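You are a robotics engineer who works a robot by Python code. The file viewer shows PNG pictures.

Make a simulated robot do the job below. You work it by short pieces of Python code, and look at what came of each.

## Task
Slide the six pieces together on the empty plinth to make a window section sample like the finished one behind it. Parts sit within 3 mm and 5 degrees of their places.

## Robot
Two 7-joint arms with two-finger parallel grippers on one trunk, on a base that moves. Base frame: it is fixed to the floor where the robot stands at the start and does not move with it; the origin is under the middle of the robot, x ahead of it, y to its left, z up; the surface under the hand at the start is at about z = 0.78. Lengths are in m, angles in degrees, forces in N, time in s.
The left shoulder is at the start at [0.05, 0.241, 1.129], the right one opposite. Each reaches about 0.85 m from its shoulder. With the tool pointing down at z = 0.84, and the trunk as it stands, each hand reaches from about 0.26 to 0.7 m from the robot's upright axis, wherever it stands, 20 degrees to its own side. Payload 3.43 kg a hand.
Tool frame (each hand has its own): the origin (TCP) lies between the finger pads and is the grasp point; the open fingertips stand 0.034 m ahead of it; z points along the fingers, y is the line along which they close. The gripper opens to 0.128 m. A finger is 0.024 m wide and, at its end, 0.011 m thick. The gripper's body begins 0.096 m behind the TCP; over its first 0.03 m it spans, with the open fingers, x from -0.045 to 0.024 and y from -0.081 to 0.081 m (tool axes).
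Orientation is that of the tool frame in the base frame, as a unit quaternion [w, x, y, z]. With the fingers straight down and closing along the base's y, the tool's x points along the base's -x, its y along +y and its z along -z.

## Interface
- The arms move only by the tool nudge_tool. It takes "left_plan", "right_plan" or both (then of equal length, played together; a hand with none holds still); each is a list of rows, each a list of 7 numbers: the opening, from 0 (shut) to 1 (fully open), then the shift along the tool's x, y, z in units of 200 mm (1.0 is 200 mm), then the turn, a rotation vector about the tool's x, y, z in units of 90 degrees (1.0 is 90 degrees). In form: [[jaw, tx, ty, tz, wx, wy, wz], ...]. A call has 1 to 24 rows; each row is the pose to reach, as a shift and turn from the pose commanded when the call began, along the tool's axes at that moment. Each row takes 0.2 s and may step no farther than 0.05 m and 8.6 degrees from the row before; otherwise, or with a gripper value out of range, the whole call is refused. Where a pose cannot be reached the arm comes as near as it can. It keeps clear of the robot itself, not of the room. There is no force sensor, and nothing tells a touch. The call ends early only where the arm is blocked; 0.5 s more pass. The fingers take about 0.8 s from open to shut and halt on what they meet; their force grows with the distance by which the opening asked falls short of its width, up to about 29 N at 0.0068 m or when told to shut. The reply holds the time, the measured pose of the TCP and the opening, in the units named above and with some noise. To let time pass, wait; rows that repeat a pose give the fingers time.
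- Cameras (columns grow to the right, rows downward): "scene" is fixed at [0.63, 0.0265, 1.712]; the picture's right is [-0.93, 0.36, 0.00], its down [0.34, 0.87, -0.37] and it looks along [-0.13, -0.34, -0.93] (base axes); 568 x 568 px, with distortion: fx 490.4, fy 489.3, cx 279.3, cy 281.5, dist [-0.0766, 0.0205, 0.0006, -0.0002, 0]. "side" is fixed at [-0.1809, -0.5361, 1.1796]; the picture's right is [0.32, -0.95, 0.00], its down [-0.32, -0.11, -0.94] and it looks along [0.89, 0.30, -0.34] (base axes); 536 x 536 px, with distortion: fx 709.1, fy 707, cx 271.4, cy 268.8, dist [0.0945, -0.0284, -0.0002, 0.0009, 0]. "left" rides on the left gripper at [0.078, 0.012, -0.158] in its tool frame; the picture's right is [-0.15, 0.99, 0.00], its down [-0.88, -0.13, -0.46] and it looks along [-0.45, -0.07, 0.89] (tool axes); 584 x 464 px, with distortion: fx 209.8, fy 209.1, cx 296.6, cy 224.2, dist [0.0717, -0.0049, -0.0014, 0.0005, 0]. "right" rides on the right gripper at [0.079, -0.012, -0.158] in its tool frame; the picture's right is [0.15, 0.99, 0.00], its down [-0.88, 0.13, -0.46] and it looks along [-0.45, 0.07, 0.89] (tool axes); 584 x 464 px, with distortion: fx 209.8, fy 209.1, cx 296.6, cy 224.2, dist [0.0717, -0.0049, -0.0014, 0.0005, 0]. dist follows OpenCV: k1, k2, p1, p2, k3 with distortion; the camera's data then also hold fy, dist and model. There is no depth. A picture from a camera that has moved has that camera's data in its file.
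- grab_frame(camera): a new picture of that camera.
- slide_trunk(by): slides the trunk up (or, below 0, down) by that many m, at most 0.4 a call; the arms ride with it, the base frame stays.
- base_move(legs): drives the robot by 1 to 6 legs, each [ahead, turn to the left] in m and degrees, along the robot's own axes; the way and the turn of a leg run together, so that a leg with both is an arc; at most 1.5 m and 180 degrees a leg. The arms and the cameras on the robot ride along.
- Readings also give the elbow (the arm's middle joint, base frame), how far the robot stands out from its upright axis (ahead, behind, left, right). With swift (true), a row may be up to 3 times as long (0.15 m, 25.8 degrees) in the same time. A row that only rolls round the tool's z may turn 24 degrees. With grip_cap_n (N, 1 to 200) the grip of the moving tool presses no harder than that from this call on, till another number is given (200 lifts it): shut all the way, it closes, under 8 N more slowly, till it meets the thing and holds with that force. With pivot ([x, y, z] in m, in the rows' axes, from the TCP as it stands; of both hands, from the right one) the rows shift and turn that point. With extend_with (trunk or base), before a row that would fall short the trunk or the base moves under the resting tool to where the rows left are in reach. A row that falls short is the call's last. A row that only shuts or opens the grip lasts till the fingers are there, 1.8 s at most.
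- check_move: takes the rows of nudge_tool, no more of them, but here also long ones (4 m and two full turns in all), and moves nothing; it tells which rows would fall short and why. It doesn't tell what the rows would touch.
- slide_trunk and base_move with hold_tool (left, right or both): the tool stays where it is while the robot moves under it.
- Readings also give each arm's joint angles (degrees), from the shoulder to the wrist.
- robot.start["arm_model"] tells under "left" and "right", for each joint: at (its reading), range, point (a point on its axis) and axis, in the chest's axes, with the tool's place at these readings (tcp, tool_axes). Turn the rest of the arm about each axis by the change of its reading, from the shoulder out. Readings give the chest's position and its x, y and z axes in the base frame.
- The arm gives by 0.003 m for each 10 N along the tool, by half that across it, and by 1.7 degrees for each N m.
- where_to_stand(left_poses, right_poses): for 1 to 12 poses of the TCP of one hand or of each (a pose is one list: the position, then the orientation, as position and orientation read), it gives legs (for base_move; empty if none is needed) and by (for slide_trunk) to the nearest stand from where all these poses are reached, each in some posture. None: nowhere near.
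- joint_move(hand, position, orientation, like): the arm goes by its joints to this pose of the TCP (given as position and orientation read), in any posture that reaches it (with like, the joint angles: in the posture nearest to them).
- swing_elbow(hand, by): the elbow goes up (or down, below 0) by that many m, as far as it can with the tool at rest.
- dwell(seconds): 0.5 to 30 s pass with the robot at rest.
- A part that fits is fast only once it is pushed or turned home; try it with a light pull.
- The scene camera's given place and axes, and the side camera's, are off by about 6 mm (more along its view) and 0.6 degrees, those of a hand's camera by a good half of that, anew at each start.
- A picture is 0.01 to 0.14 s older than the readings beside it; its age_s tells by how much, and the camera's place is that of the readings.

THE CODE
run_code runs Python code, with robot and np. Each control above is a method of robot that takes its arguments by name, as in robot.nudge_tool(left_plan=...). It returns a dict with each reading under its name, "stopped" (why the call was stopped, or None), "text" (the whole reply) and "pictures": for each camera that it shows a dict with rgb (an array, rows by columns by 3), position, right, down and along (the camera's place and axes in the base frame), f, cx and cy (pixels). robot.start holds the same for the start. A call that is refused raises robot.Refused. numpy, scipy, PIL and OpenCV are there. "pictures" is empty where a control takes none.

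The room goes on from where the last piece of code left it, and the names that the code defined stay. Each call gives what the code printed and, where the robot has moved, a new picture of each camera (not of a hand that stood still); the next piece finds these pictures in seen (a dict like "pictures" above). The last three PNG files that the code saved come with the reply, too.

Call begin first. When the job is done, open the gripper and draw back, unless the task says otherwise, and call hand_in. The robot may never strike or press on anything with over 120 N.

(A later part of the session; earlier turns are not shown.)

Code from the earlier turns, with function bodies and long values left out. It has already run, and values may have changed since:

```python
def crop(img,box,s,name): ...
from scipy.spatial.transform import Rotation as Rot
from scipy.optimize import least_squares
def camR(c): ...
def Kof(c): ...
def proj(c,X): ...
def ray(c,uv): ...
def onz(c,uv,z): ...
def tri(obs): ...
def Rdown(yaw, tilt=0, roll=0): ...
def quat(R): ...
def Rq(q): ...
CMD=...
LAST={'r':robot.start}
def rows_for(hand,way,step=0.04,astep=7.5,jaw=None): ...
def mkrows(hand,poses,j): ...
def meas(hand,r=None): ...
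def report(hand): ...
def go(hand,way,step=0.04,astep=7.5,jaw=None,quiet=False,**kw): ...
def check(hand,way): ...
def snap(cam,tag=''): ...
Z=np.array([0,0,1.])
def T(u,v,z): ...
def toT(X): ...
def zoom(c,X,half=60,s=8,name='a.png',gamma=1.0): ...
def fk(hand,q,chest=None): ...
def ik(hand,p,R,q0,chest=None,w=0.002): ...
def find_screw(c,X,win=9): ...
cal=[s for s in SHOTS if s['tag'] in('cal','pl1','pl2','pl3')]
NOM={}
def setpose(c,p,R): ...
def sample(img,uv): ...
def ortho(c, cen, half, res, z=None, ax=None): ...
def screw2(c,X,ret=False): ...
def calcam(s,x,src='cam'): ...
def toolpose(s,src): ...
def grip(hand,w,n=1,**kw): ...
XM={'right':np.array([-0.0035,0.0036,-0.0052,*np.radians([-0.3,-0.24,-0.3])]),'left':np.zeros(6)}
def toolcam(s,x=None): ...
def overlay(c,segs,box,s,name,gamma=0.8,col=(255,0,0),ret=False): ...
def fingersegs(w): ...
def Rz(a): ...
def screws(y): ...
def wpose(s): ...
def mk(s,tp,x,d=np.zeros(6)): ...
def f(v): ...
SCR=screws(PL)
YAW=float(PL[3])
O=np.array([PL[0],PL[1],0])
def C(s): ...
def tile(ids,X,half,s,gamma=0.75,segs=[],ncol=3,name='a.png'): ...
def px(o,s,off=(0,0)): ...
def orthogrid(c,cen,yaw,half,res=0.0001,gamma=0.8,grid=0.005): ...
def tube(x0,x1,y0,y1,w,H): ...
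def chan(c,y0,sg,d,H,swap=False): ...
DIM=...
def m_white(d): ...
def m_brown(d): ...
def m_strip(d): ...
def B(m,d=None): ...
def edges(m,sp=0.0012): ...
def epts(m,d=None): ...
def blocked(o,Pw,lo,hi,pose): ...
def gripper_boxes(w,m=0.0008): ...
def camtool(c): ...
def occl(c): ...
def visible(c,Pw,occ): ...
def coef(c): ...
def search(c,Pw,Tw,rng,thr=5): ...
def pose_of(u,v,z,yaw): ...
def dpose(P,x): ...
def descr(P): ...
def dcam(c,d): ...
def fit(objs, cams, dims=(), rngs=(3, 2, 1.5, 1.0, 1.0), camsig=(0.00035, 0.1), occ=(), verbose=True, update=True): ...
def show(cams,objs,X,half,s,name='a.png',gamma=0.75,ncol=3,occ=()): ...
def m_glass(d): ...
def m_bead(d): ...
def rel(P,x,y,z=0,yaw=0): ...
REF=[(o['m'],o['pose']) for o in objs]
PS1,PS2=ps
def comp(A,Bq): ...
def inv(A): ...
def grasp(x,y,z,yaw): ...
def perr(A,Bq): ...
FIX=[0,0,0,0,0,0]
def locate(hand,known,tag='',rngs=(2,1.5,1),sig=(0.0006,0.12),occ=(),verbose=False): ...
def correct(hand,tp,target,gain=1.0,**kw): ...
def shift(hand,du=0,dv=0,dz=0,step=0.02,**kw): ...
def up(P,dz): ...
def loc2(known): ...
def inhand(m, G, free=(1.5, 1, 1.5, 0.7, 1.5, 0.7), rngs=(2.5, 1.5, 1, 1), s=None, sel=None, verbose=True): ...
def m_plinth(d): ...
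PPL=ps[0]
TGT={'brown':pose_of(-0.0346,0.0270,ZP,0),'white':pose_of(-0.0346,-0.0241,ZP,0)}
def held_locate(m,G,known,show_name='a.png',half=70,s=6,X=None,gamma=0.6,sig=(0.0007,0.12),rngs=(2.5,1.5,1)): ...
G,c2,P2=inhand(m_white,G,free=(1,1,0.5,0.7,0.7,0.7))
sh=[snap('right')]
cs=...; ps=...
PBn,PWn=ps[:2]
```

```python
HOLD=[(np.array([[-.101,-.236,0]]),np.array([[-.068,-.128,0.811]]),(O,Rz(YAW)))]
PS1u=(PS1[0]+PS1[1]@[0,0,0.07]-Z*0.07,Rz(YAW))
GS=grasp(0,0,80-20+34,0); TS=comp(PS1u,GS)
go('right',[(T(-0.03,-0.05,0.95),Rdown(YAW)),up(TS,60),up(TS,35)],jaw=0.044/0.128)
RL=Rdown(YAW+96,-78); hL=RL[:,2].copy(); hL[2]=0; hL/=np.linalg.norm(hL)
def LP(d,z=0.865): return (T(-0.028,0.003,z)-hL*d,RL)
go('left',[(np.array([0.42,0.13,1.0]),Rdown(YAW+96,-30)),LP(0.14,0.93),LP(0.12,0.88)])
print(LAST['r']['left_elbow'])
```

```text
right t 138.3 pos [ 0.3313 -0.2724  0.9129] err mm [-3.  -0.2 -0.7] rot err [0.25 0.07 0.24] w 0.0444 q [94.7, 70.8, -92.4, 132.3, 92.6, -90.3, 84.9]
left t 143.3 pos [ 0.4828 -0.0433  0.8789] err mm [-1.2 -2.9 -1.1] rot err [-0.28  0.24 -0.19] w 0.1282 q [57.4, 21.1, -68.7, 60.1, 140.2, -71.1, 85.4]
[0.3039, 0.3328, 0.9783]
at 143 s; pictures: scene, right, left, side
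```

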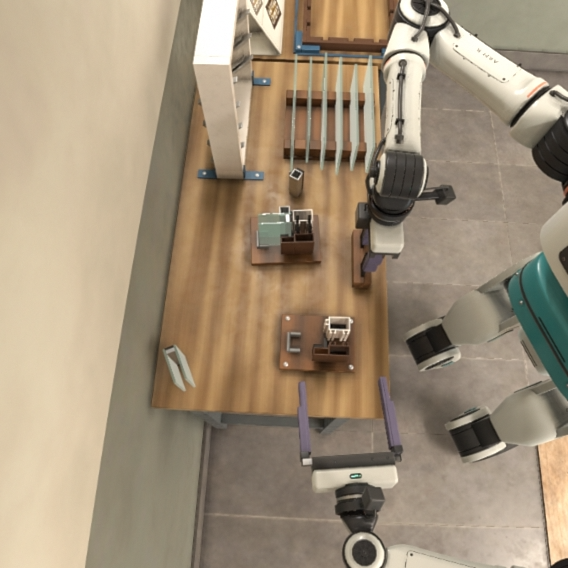

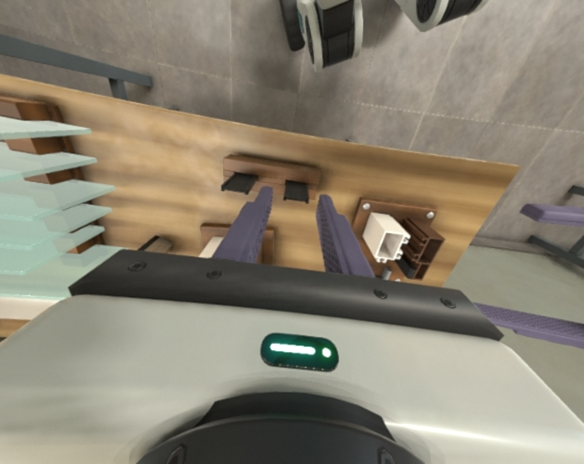

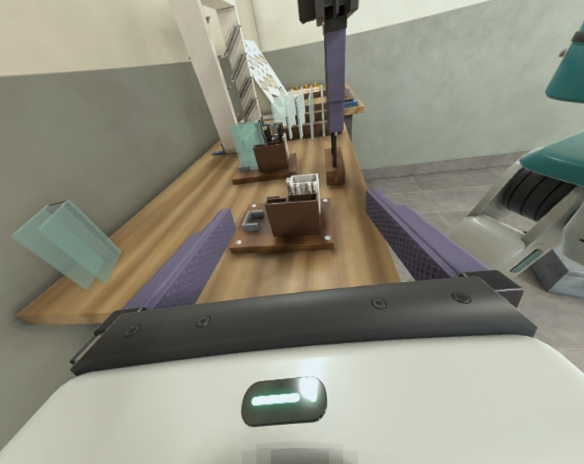

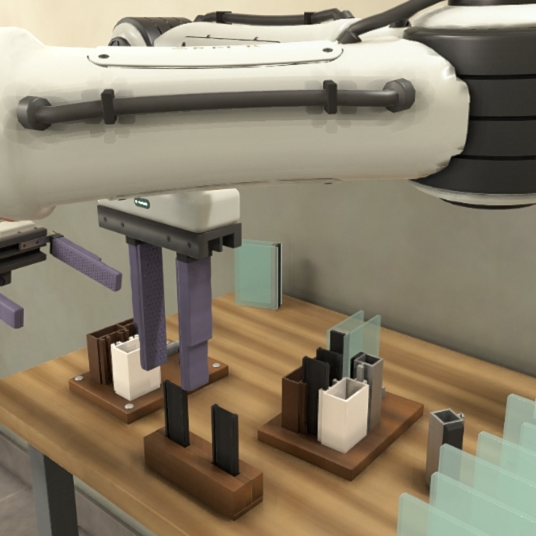

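```python
sl=snap('left')
Rn=np.array([[-0.1463,-0.881,-0.4499],[0.9892,-0.1303,-0.0666],[0.0001,-0.4548,0.8906]]); Rn=Rot.from_matrix(Rn).as_matrix()
print(sl['cmd'][1].T@camR(sl),sl['cmd'][1].T@(sl['position']-sl['cmd'][0]))
NOM['left']=(np.array([0.078,0.012,-0.158]),Rn)
KN=lambda:[(m_brown,PBn),(m_white,PWn),(m_plinth,PPL)]
c=C(sl)
show([c],KN()+REF,T(-0.02,0,0.83),90,6,'a.png',0.6)
tp,cr=locate('right',KN()+[(m_strip,PS1),(m_strip,PS2)],occ=HOLD)
show([cr],[(m_strip,PS1),(m_strip,PS2)]+KN(),T(-0.085,-0.12,0.84),100,5,'b.png',0.6,occ=HOLD)
```

```text
[[-0.1454 -0.8839 -0.4444]
 [ 0.9893 -0.1306 -0.0641]
 [-0.0014 -0.4491  0.8935]] [ 0.0756  0.0104 -0.1572]
true-cmd [-2.36 -1.22 -0.9   0.19 -0.01 -0.04]  reading-cmd [-1.66 -0.94 -0.55  0.16  0.05  0.18]
at 143 s; pictures: a.png, b.png
```

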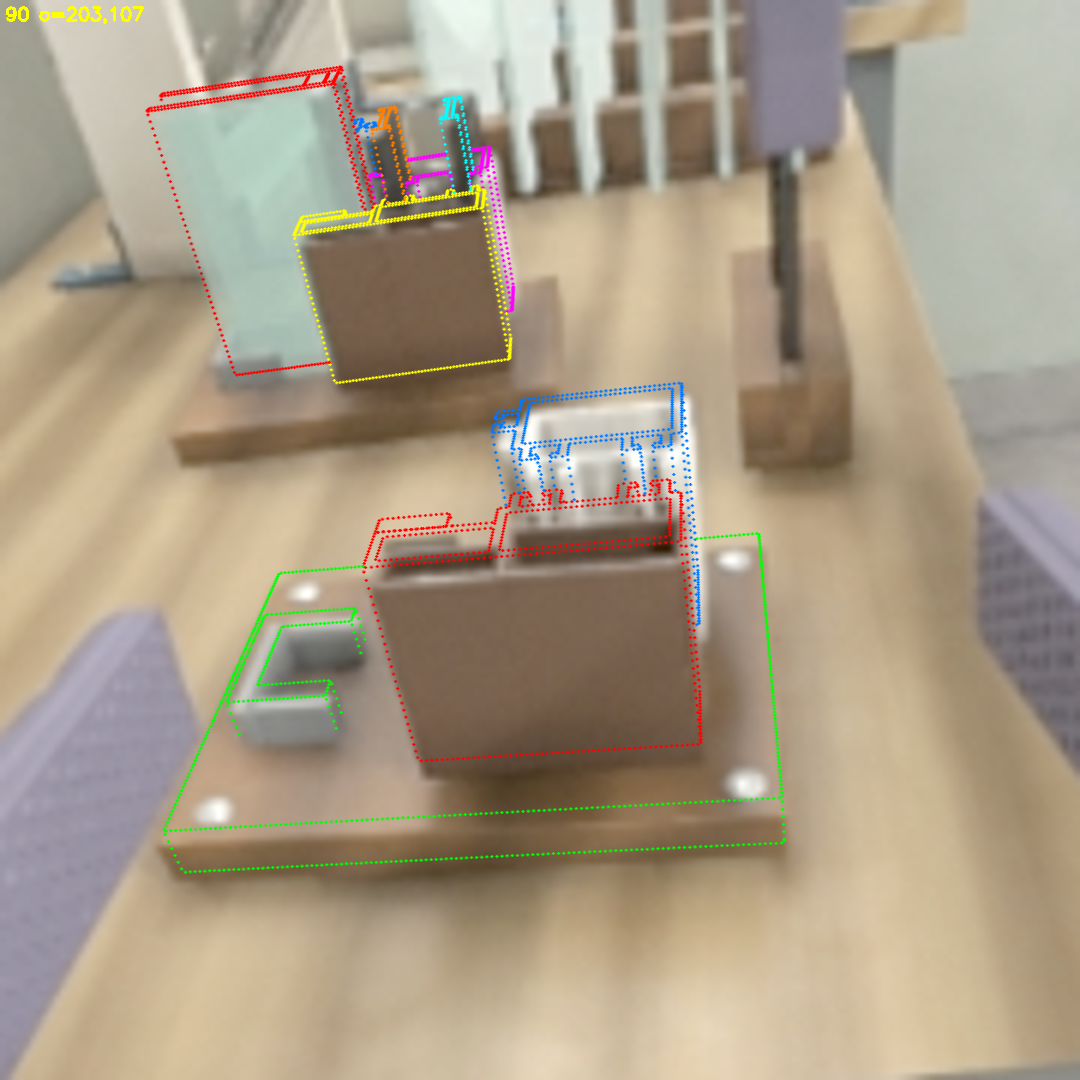

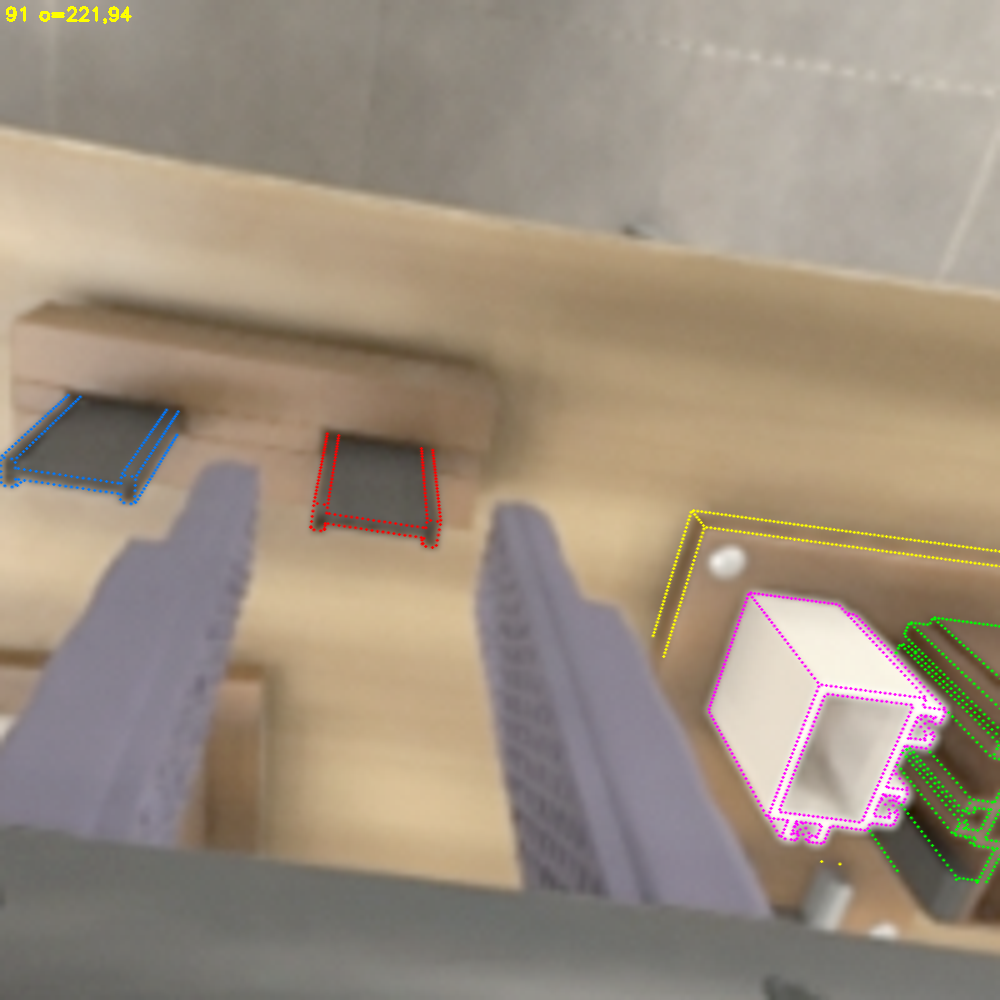

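```python
def setXM(c,s):
    p,R=wpose(s); XM[s['cam']]=np.r_[R.T@(c['position']-p)-NOM[s['cam']][0],Rot.from_matrix(NOM[s['cam']][1].T@R.T@camR(c)).as_rotvec()]; print('XM',XM[s['cam']][:3]*1e3,np.degrees(XM[s['cam']][3:]))
c=C(sl); c0=setpose(c,c['position']-c['down']*0.003-c['right']*0.001,camR(c))
allk=lambda L:[dict(m=m,pose=P,free=FIX) for m,P in L]
ps,cs=fit(allk(KN()+REF),[c0],camsig=(0.004,0.6),rngs=(3,2,1.5,1,1)); setXM(cs[0],sl)
go('left',[LP(0.075,0.87)],step=0.02)
sl2=snap('left')
ps,cs2=fit(allk(KN()+REF),[C(sl2)],camsig=(0.002,0.4),rngs=(3,2,1.5,1,1)); setXM(cs2[0],sl2)
show([cs[0],cs2[0]],KN()+REF,T(-0.02,0,0.83),80,5,'a.png',0.6)
```

```text
n 2874 median |r| px 0.37
  m_brown uvz mm [-34.09  27.12 795.46] yaw 0.01 lean(u,v) [0. 0.] sd [0. 0. 0.] [0. 0. 0.]
  m_white uvz mm [-34.13 -23.69 795.19] yaw 0.16 lean(u,v) [0. 0.] sd [0. 0. 0.] [0. 0. 0.]
  m_plinth uvz mm [  0.     0.   793.87] yaw 0.01 lean(u,v) [0. 0.] sd [0. 0. 0.] [0. 0. 0.]
  m_white uvz mm [  40.26 -248.96  795.14] yaw 4.79 lean(u,v) [0. 0.] sd [0. 0. 0.] [0. 0. 0.]
  m_brown uvz mm [  35.93 -198.26  795.46] yaw 4.77 lean(u,v) [0. 0.] sd [0. 0. 0.] [0. 0. 0.]
  m_strip uvz mm [  25.97 -222.89  795.02] yaw 5.41 lean(u,v) [0. 0.] sd [0. 0. 0.] [0. 0. 0.]
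  m_strip uvz mm [  49.94 -220.81  795.02] yaw 4.72 lean(u,v) [0. 0.] sd [0. 0. 0.] [0. 0. 0.]
  m_glass uvz mm [  95.11 -216.84  795.02] yaw 4.78 lean(u,v) [0. 0.] sd [0. 0. 0.] [0. 0. 0.]
  m_bead uvz mm [  77.19 -248.45  795.02] yaw 4.53 lean(u,v) [0. 0.] sd [0. 0. 0.] [0. 0. 0.]
  cam shifts mm [1.5]
XM [ 4.9728 -1.178   1.6375] [-0.2768  0.0247  0.0112]
left t 144.2 pos [ 0.4694 -0.0839  0.8707] err mm [-0.9 -0.7  0.7] rot err [-0.11  0.28 -0.23] w 0.1282 q [56.1, 17.2, -69.4, 61.4, 137.9, -66.3, 86.8]
n 2854 median |r| px 0.37
  m_brown uvz mm [-34.09  27.12 795.46] yaw 0.01 lean(u,v) [0. 0.] sd [0. 0. 0.] [0. 0. 0.]
  m_white uvz mm [-34.13 -23.69 795.19] yaw 0.16 lean(u,v) [0. 0.] sd [0. 0. 0.] [0. 0. 0.]
  m_plinth uvz mm [  0.     0.   793.87] yaw 0.01 lean(u,v) [0. 0.] sd [0. 0. 0.] [0. 0. 0.]
  m_white uvz mm [  40.26 -248.96  795.14] yaw 4.79 lean(u,v) [0. 0.] sd [0. 0. 0.] [0. 0. 0.]
  m_brown uvz mm [  35.93 -198.26  795.46] yaw 4.77 lean(u,v) [0. 0.] sd [0. 0. 0.] [0. 0. 0.]
  m_strip uvz mm [  25.97 -222.89  795.02] yaw 5.41 lean(u,v) [0. 0.] sd [0. 0. 0.] [0. 0. 0.]
  m_strip uvz mm [  49.94 -220.81  795.02] yaw 4.72 lean(u,v) [0. 0.] sd [0. 0. 0.] [0. 0. 0.]
  m_glass uvz mm [  95.11 -216.84  795.02] yaw 4.78 lean(u,v) [0. 0.] sd [0. 0. 0.] [0. 0. 0.]
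  m_bead uvz mm [  77.19 -248.45  795.02] yaw 4.53 lean(u,v) [0. 0.] sd [0. 0. 0.] [0. 0. 0.]
  cam shifts mm [1.4]
XM [ 6.4612 -1.5793  2.2389] [-0.3155  0.1426 -0.2076]
at 144 s; pictures: scene, left, side, a.png
```

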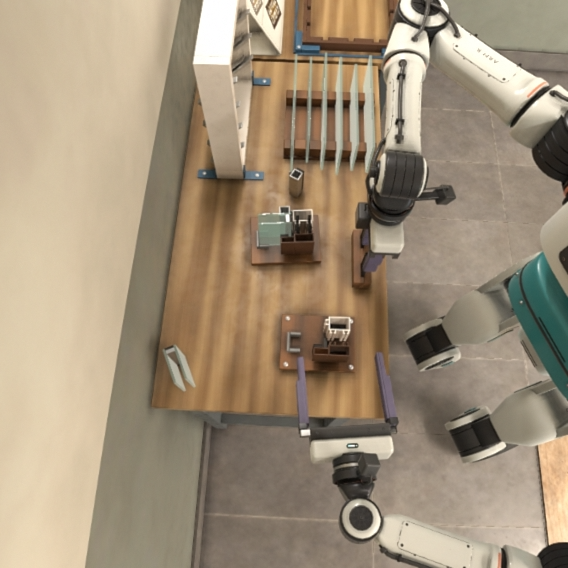

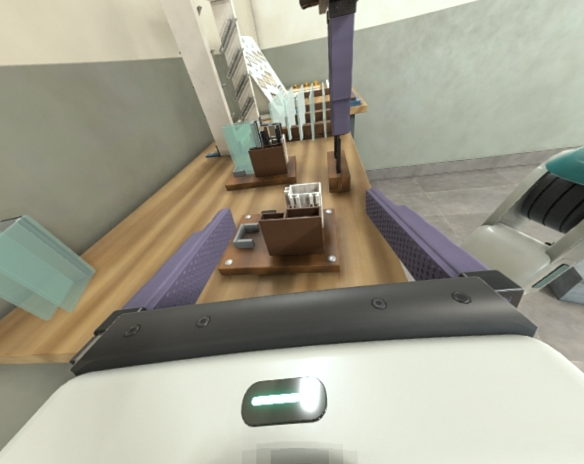

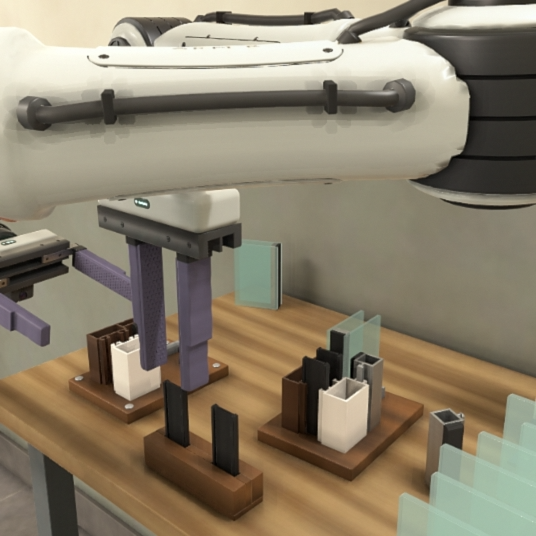

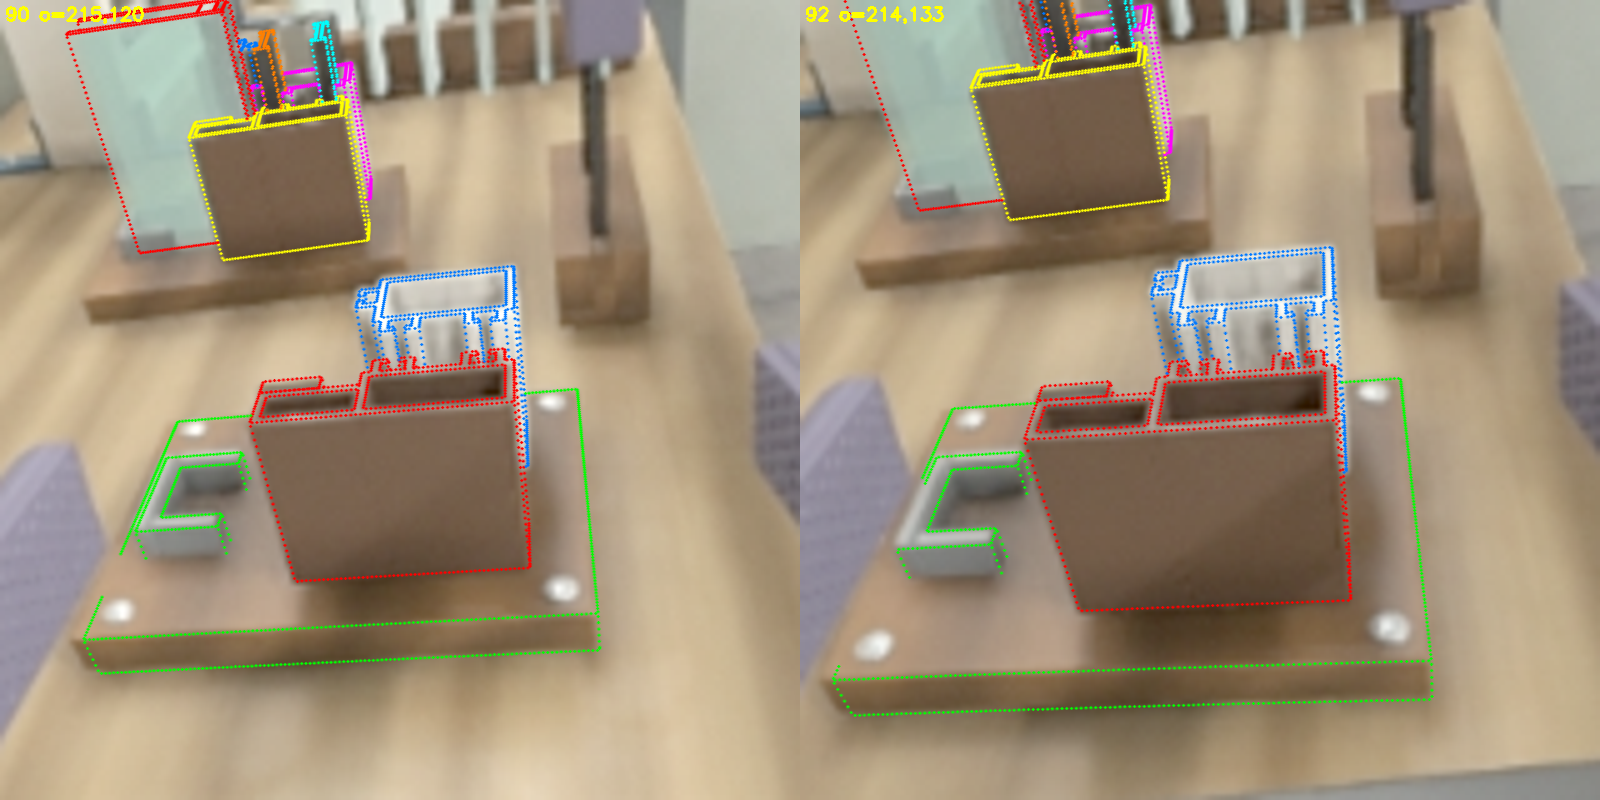

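```python
p92=px((214,133),5,(800,0));p90=px((215,120),5)
ob=[(sl2,3,p92(873,645)),(sl2,1,p92(1390,628)),(sl2,2,p92(970,418)),(sl2,0,p92(1372,392)),(sl,3,p90(118,610)),(sl,1,p90(562,588)),(sl,2,p90(192,429)),(sl,0,p90(550,402))]
def f(x): return np.r_[np.ravel([proj(mk(s,wpose(s),x),SCR[j])[0]-uv for s,j,uv in ob])/0.3,x[:3]/0.005,x[3:]/0.007]
r=least_squares(f,np.zeros(6),x_scale=1e-3); print(r.x[:3]*1e3,np.degrees(r.x[3:]),r.fun[:16]*0.3); XM['left']=r.x
ps,cs=fit(allk(KN()+REF),[C(sl),C(sl2)],camsig=(0.002,0.4),rngs=(2,1.5,1,1),verbose=False); setXM(cs[0],sl); setXM(cs[1],sl2)
show(cs,KN()+REF,T(-0.02,0,0.83),80,5,'a.png',0.6)
CL=cs[1]
```

```text
[ 4.6599 -2.0822  3.4768] [-0.2713  0.2121 -0.2721] [ 0.128  -0.1905 -0.1471 -0.4924 -0.2155 -0.3544 -0.0037 -0.4147 -0.1161  0.6608  0.0028  0.6358  0.1189  0.0756  0.2796  0.1487]
XM [ 5.3794 -1.2758  1.5738] [-0.3132  0.0653 -0.0464]
XM [ 6.1409 -1.7153  2.5053] [-0.2658  0.1764 -0.2859]
at 144 s; pictures: a.png
```

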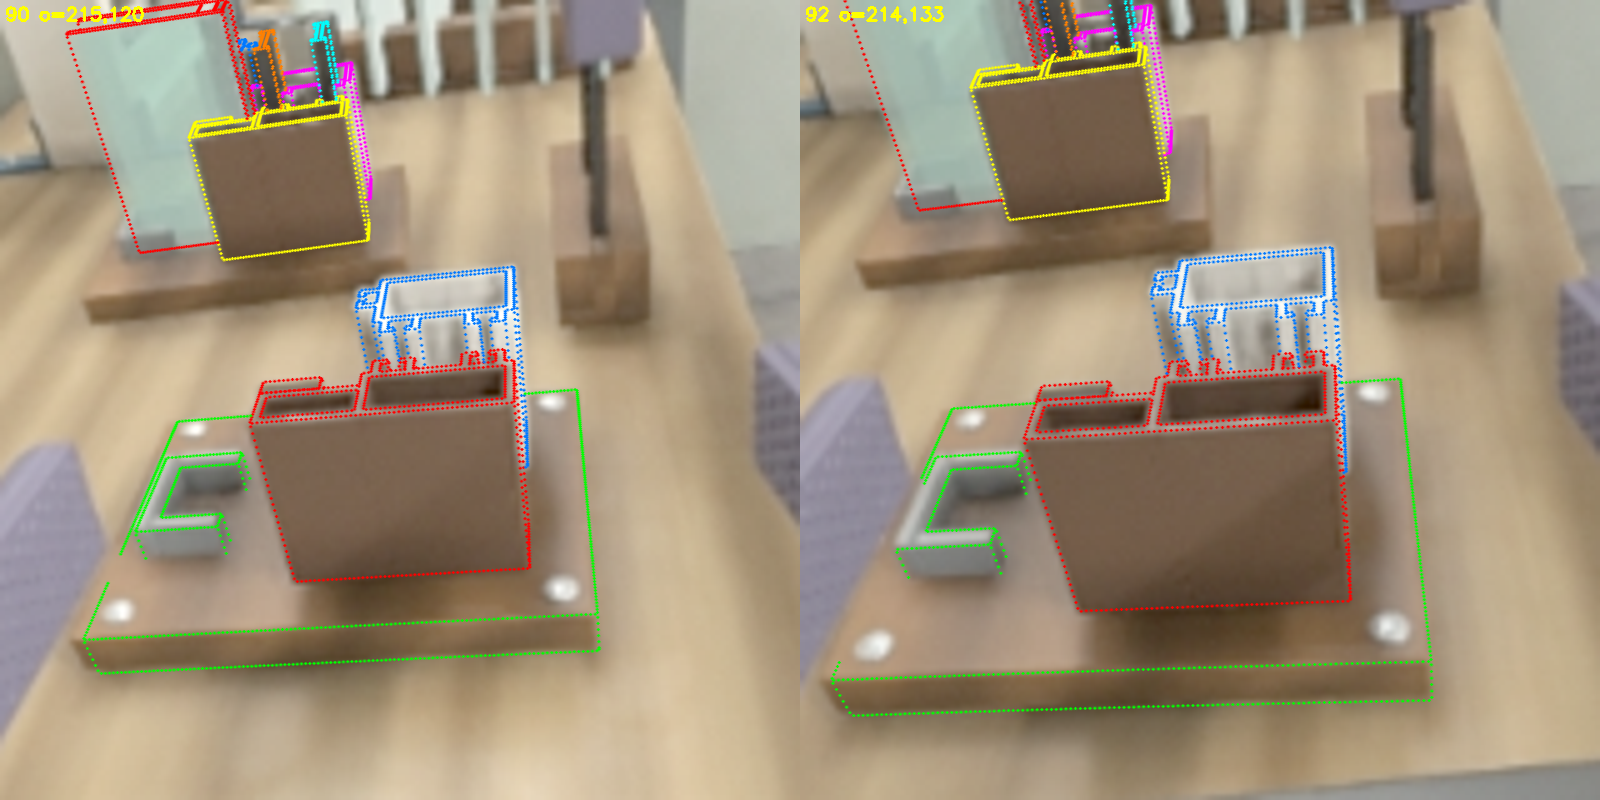

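```python
DIM.update(Pu0=-71.5,Pu1=73,Pv0=-54.8,Pv1=54.8,Pz=0.0)
_mp=m_plinth
def m_plinth(d): return _mp(d)[:-1]+[((d['Pu0'],d['Pv0'],-14),(d['Pu1'],d['Pv1'],d['Pz']),1)]
cams=[C(s) for s in cal if s['id'] in(8,9,10,11,12,13,14,15,16,18,21,22,23)]
for c in cams: c['sig']=(0.0001,0.03)
fit([dict(m=m_plinth,pose=PPL,free=FIX)],cams,dims=['Pu0','Pu1','Pv0','Pv1','Pz'],rngs=(1.5,1,1))
shift('right',1.5,0.8,-20,step=0.01)
tp,cr=locate('right',KN()+[(m_strip,PS1),(m_strip,PS2)],occ=HOLD); e=perr(tp,TS); print(e.round(2))
shift('right',-e[0]*0.6,-e[1]*0.6,-e[2],step=0.008)
tp,cr=locate('right',KN()+[(m_strip,PS1),(m_strip,PS2)],occ=HOLD); e=perr(tp,TS); print(e.round(2))
sl=snap('left'); cl=dict(CL); cl['rgb']=sl['rgb']; cl['id']=sl['id']
show([cr,cl],[(m_strip,PS1),(m_strip,PS2)],T(-0.085,-0.15,0.85),50,7,'b.png',0.6,occ=HOLD)
```

```text
n 12050 median |r| px 0.17
  m_plinth uvz mm [  0.     0.   793.87] yaw 0.01 lean(u,v) [0. 0.] sd [0. 0. 0.] [0. 0. 0.]
   {'Pu0': -71.6, 'Pu1': 73.83, 'Pv0': -54.73, 'Pv1': 54.91, 'Pz': -0.29}
  cam shifts mm [0.1, 0.1, 0.1, 0.1, 0.1, 0.0, 0.1, 0.1, 0.0, 0.0, 0.2, 0.1, 0.1]
true-cmd [-0.16 -0.51 -1.11  0.23  0.04 -0.03]  reading-cmd [-0.05 -0.48 -1.45  0.15  0.08  0.23]
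[ 1.34  0.29 13.89  0.23  0.04 -0.03]
true-cmd [-0.93 -0.26 -1.61  0.24  0.05 -0.03]  reading-cmd [-0.52  0.23 -1.19  0.21  0.08  0.2 ]
[-0.24  0.37 -0.5   0.24  0.05 -0.03]
at 146 s; pictures: scene, right, side, b.png
```

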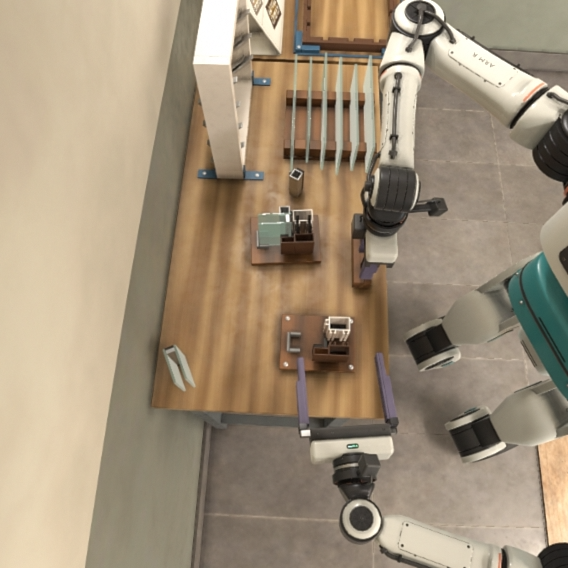

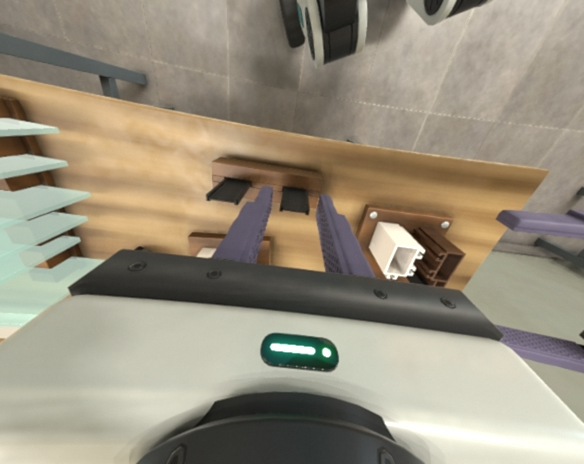

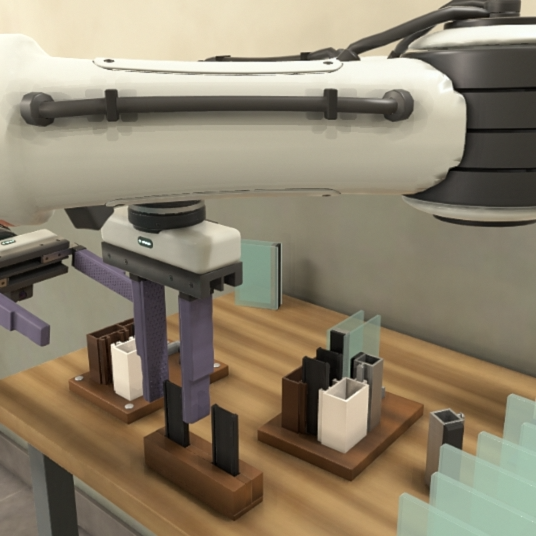

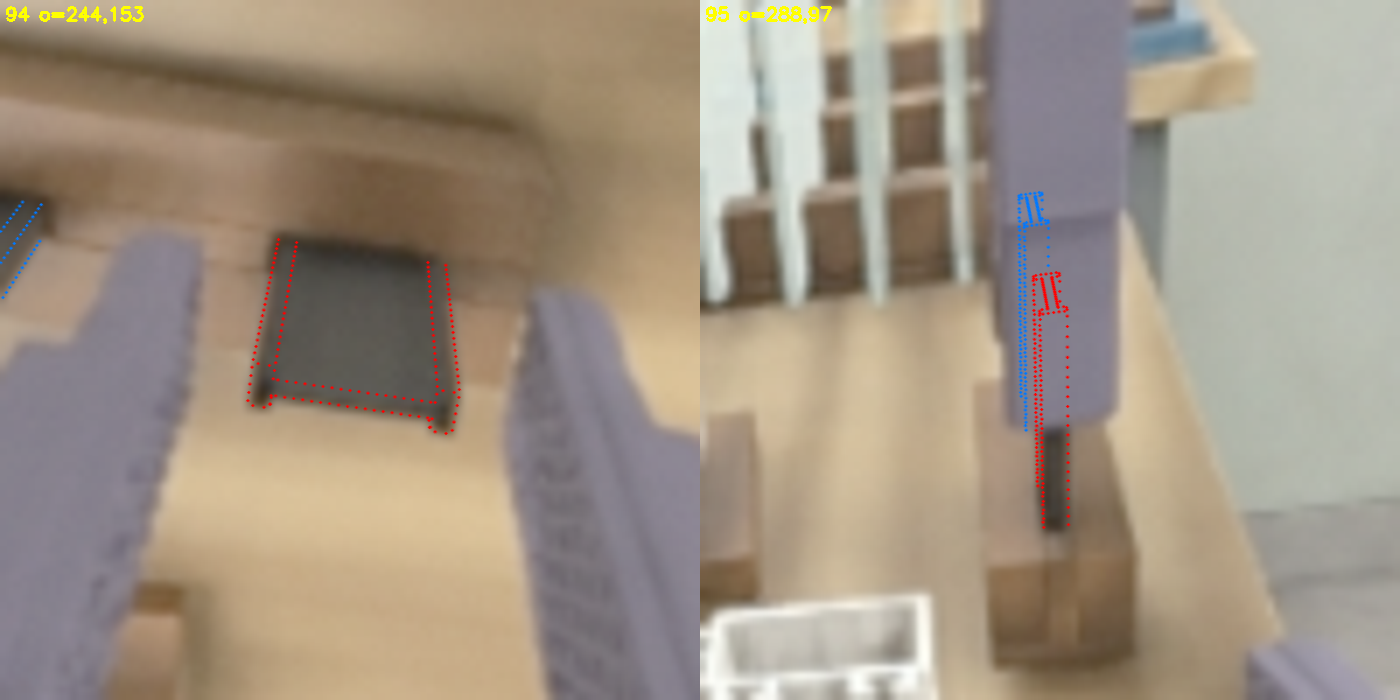

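```python
grip('right',0.034); grip('right',0.0,grip_cap_n=20)
G=comp(inv(tp),PS1); G0=G
shift('right',dz=12,step=0.004); a=snap('right')
shift('right',dz=30,step=0.008); b=snap('right')
shift('right',dz=45,step=0.02); c=snap('right'); sl=snap('left')
tile([a['id'],b['id'],c['id']],CMD['right'][0]-Z*0.06,60,4,0.7)
G,c2,P2=inhand(m_strip,G,s=c,free=(1,1,0.5,0.7,0.7,1))
show([c2],[(m_strip,P2)],P2[0]+Z*.04,40,10,'b.png',0.7)
```

```text
grip right asked 0.034 width 0.0345 None
grip right asked 0.0 width 0.0262 None
n 124 median |r| px 0.12
  m_strip uvz mm [  0.38  -0.24 806.52] yaw -0.17 lean(u,v) [ 0.41 -0.  ] sd [0.24 0.2  0.48] [0.25 0.19 0.71]
  cam shifts mm [0.0]
change in hand [ 0.69  0.08  0.01 -0.12 -0.05  0.1 ]
at 152 s; pictures: scene, right, side, a.png, b.png
```

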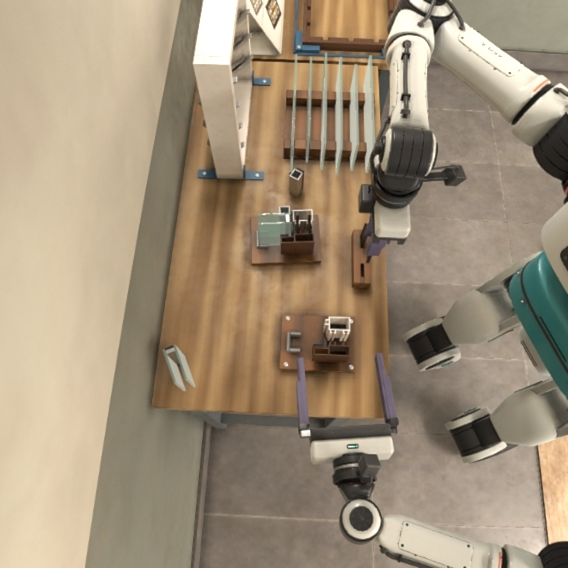

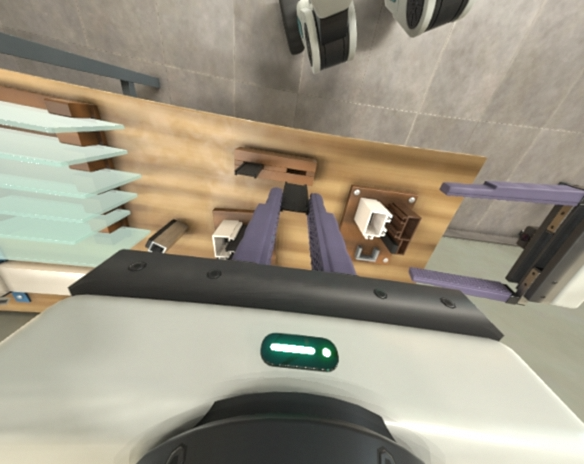

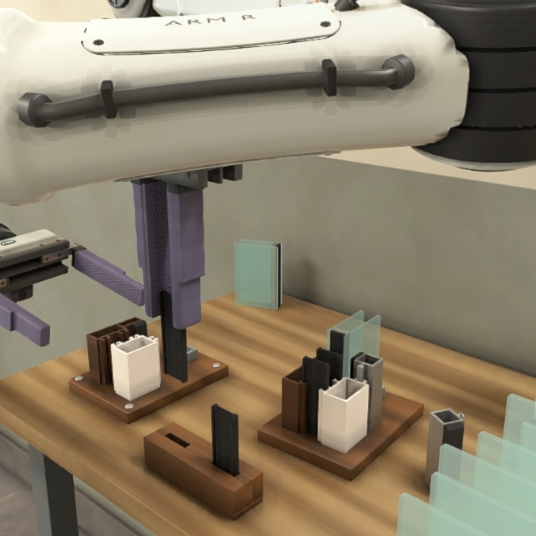

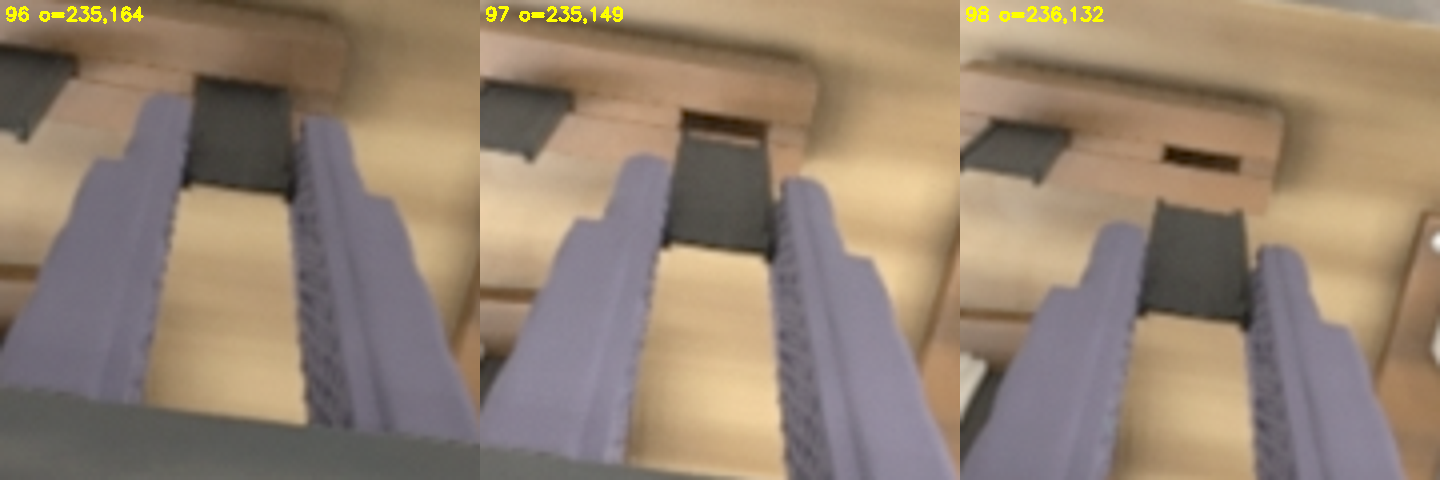

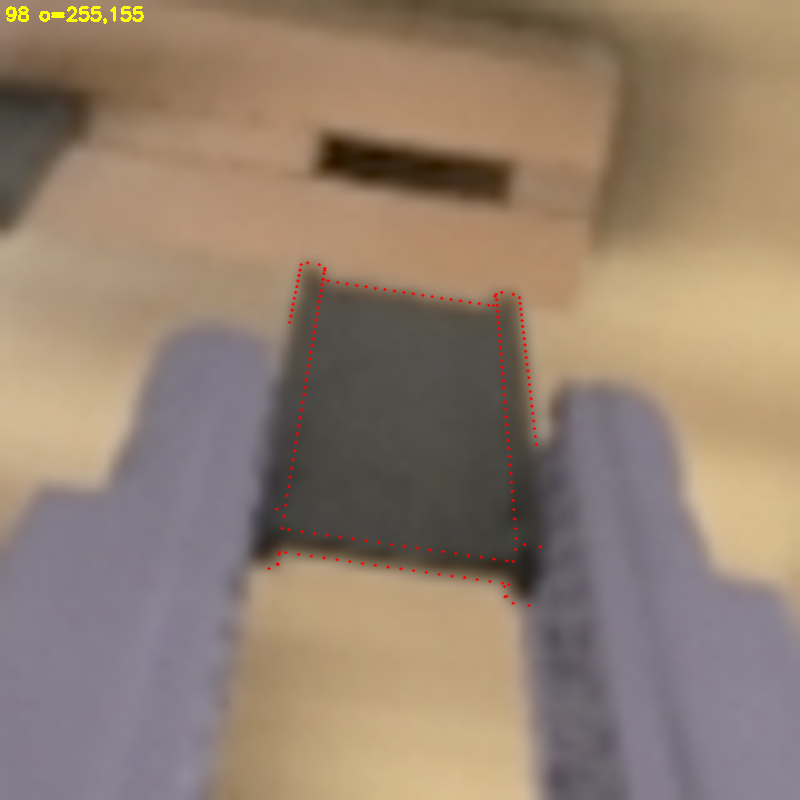

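```python
def strip_target(sgn):
    a=PWn[0]+PWn[1]@[sgn*0.012,0.013,0]; b=PBn[0]+PBn[1]@[sgn*0.012,-0.010,0]; m=(a+b)/2; m[2]=0.7950
    d=b-a; return (m,Rz(np.degrees(np.arctan2(d[1],d[0]))-90))
ST=strip_target(1); print(descr(ST))
TT=comp(ST,inv(G))
go('right',[up(TT,85)]); go('right',[up(TT,67)],step=0.008)
def both(m,G,known,free=(0.8,0.5,0.7,0.4,0.6,0.7),X=None,half=45,s=8,sel=None,name='a.png',gamma=0.6,dims=(),useleft=True):
    global CL
    sh=snap('right','held'); c=C(sh); c['occ']=[(*B(m)[:2],comp(camtool(c),G))]
    ps,cs=fit(allk(known),[c],camsig=(0.0008,0.12),rngs=(2.5,1.5,1),verbose=False); cr=cs[0]; cr['occ']=[]; tp=camtool(cr); Po=comp(tp,G); cams=[cr]
    cr['sig']=(0.00005,0.01)
    if useleft:
        sl=snap('left','held'); cl=dict(CL); cl['rgb']=sl['rgb']; cl['id']=sl['id']; gb=(*gripper_boxes(sh['w']),tp); cl['occ']=[gb,(*B(m)[:2],Po)]
        ps,cs=fit(allk(known),[cl],camsig=(0.0005,0.05),rngs=(1.5,1),verbose=False); cl=cs[0]; cl['occ']=[gb]; CL=cl.copy(); cl['sig']=(0.00005,0.01); cams.append(cl)
    o=dict(m=m,pose=Po,free=list(free))
    if sel: o['sel']=sel
    ps,cs=fit([o],cams,occ=[(*B(mm)[:2],P) for mm,P in known],rngs=(1.5,1,1),verbose=False,dims=dims)
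    print('true-cmd',perr(tp,CMD['right']).round(2),'\n   by grip:',descr(Po),'\n   refit  :',descr(ps[0]))
    if name: show(cs,[(m,ps[0])]+list(known),ps[0][0]+Z*0.015 if X is None else X,half,s,name,gamma)
    return tp,Po,ps[0],cs
ssel=lambda P,T_:~((P[:,2]<5)&(np.abs(P[:,1])>10))
tp,Po,Pf,cs=both(m_strip,G,KN(),sel=ssel)
show(cs,[],Pf[0]+Z*0.015,45,8,'b.png',0.6)
```

```text
uvz mm [-22.13   3.24 795.  ] yaw -0.17 lean(u,v) [0. 0.]
right t 153.3 pos [ 0.4518 -0.1553  0.9724] err mm [-0.4  0.9 -1.1] rot err [0.12 0.15 0.24] w 0.0262 q [101.5, 37.8, -90.6, 101.3, 100.0, -94.5, 87.3]
right t 154.4 pos [ 0.4522 -0.1568  0.9557] err mm [ 0.  -0.6  0.2] rot err [0.26 0.24 0.24] w 0.0262 q [99.7, 38.2, -91.4, 102.1, 98.2, -92.8, 87.5]
true-cmd [ 0.97 -0.02 -0.34  0.15  0.35  0.24] 
   by grip: uvz mm [-21.72   3.47 861.65] yaw 0.06 lean(u,v) [ 0.35 -0.15] 
   refit  : uvz mm [-22.18   3.55 862.5 ] yaw 0.25 lean(u,v) [ 0.36 -0.21]
at 154 s; pictures: scene, right, side, a.png, b.png
```

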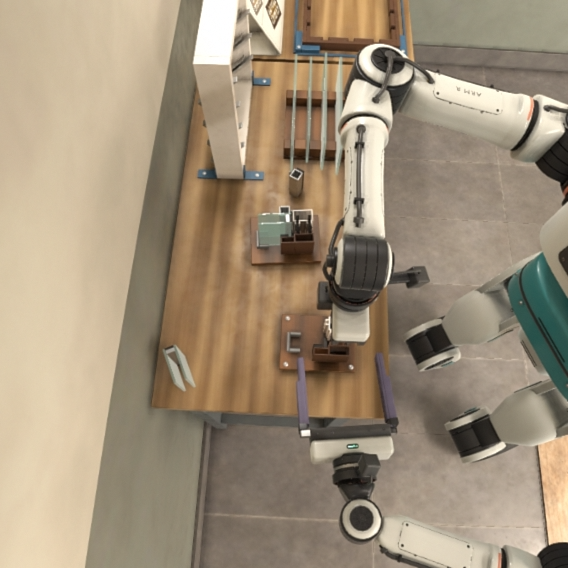

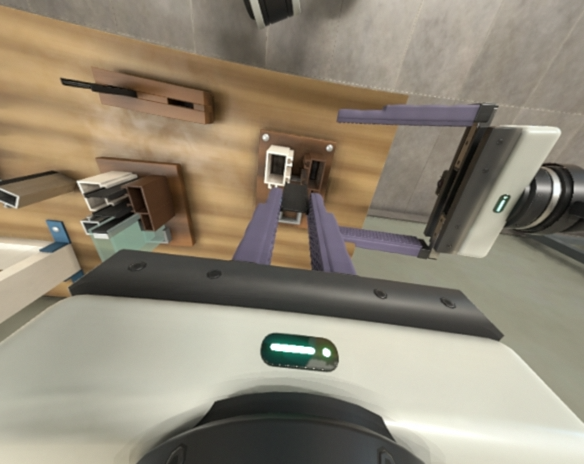

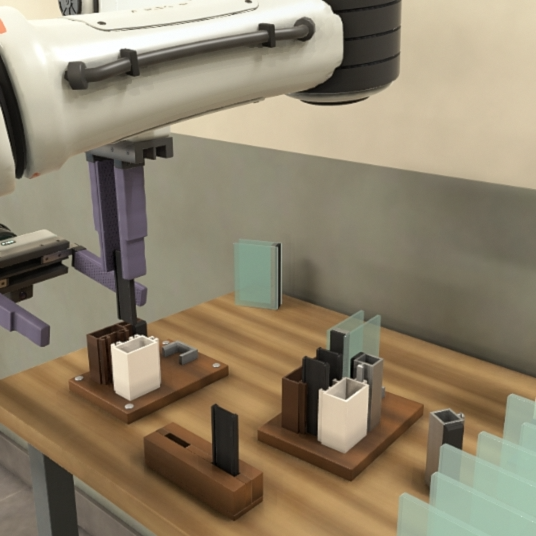

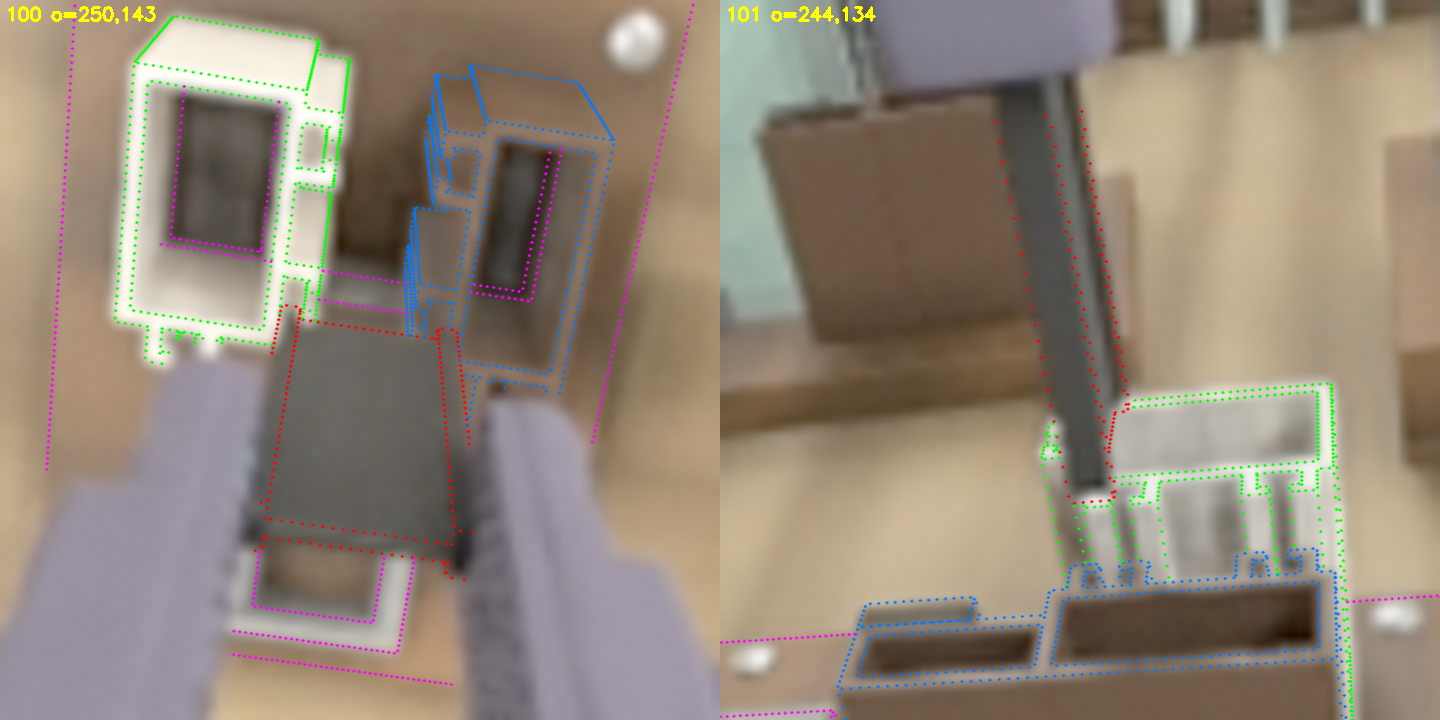

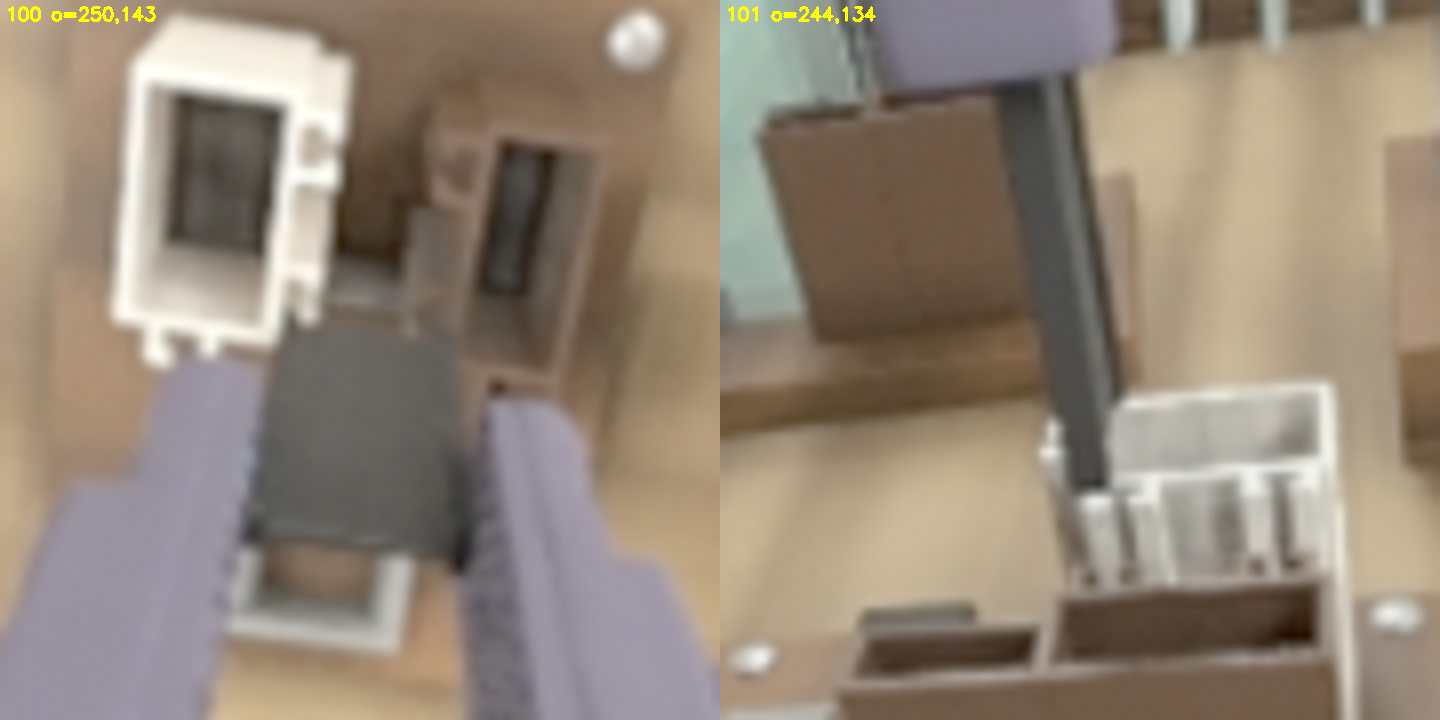

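```python
G=comp(inv(tp),Pf)
shift('right',dz=-6,step=0.003)
tp,Po,Pf,cs=both(m_strip,G,KN(),sel=ssel,name=None)
shift('right',dz=-5,step=0.003)
tp,Po,Pf,cs=both(m_strip,G,KN(),sel=ssel)
show(cs,[],Pf[0]+Z*0.015,45,8,'b.png',0.6)
```

```text
true-cmd [ 0.89  0.12 -0.51  0.16  0.24  0.27] 
   by grip: uvz mm [-22.09   3.7  856.34] yaw 0.29 lean(u,v) [ 0.25 -0.22] 
   refit  : uvz mm [-22.14   3.75 856.78] yaw 0.41 lean(u,v) [ 0.3  -0.21]
true-cmd [ 1.01  0.45 -0.74  0.17  0.31  0.24] 
   by grip: uvz mm [-22.07   4.04 851.1 ] yaw 0.26 lean(u,v) [ 0.32 -0.22] 
   refit  : uvz mm [-22.38   4.04 851.22] yaw 0.31 lean(u,v) [ 0.71 -0.24]
at 156 s; pictures: scene, right, side, a.png, b.png
```

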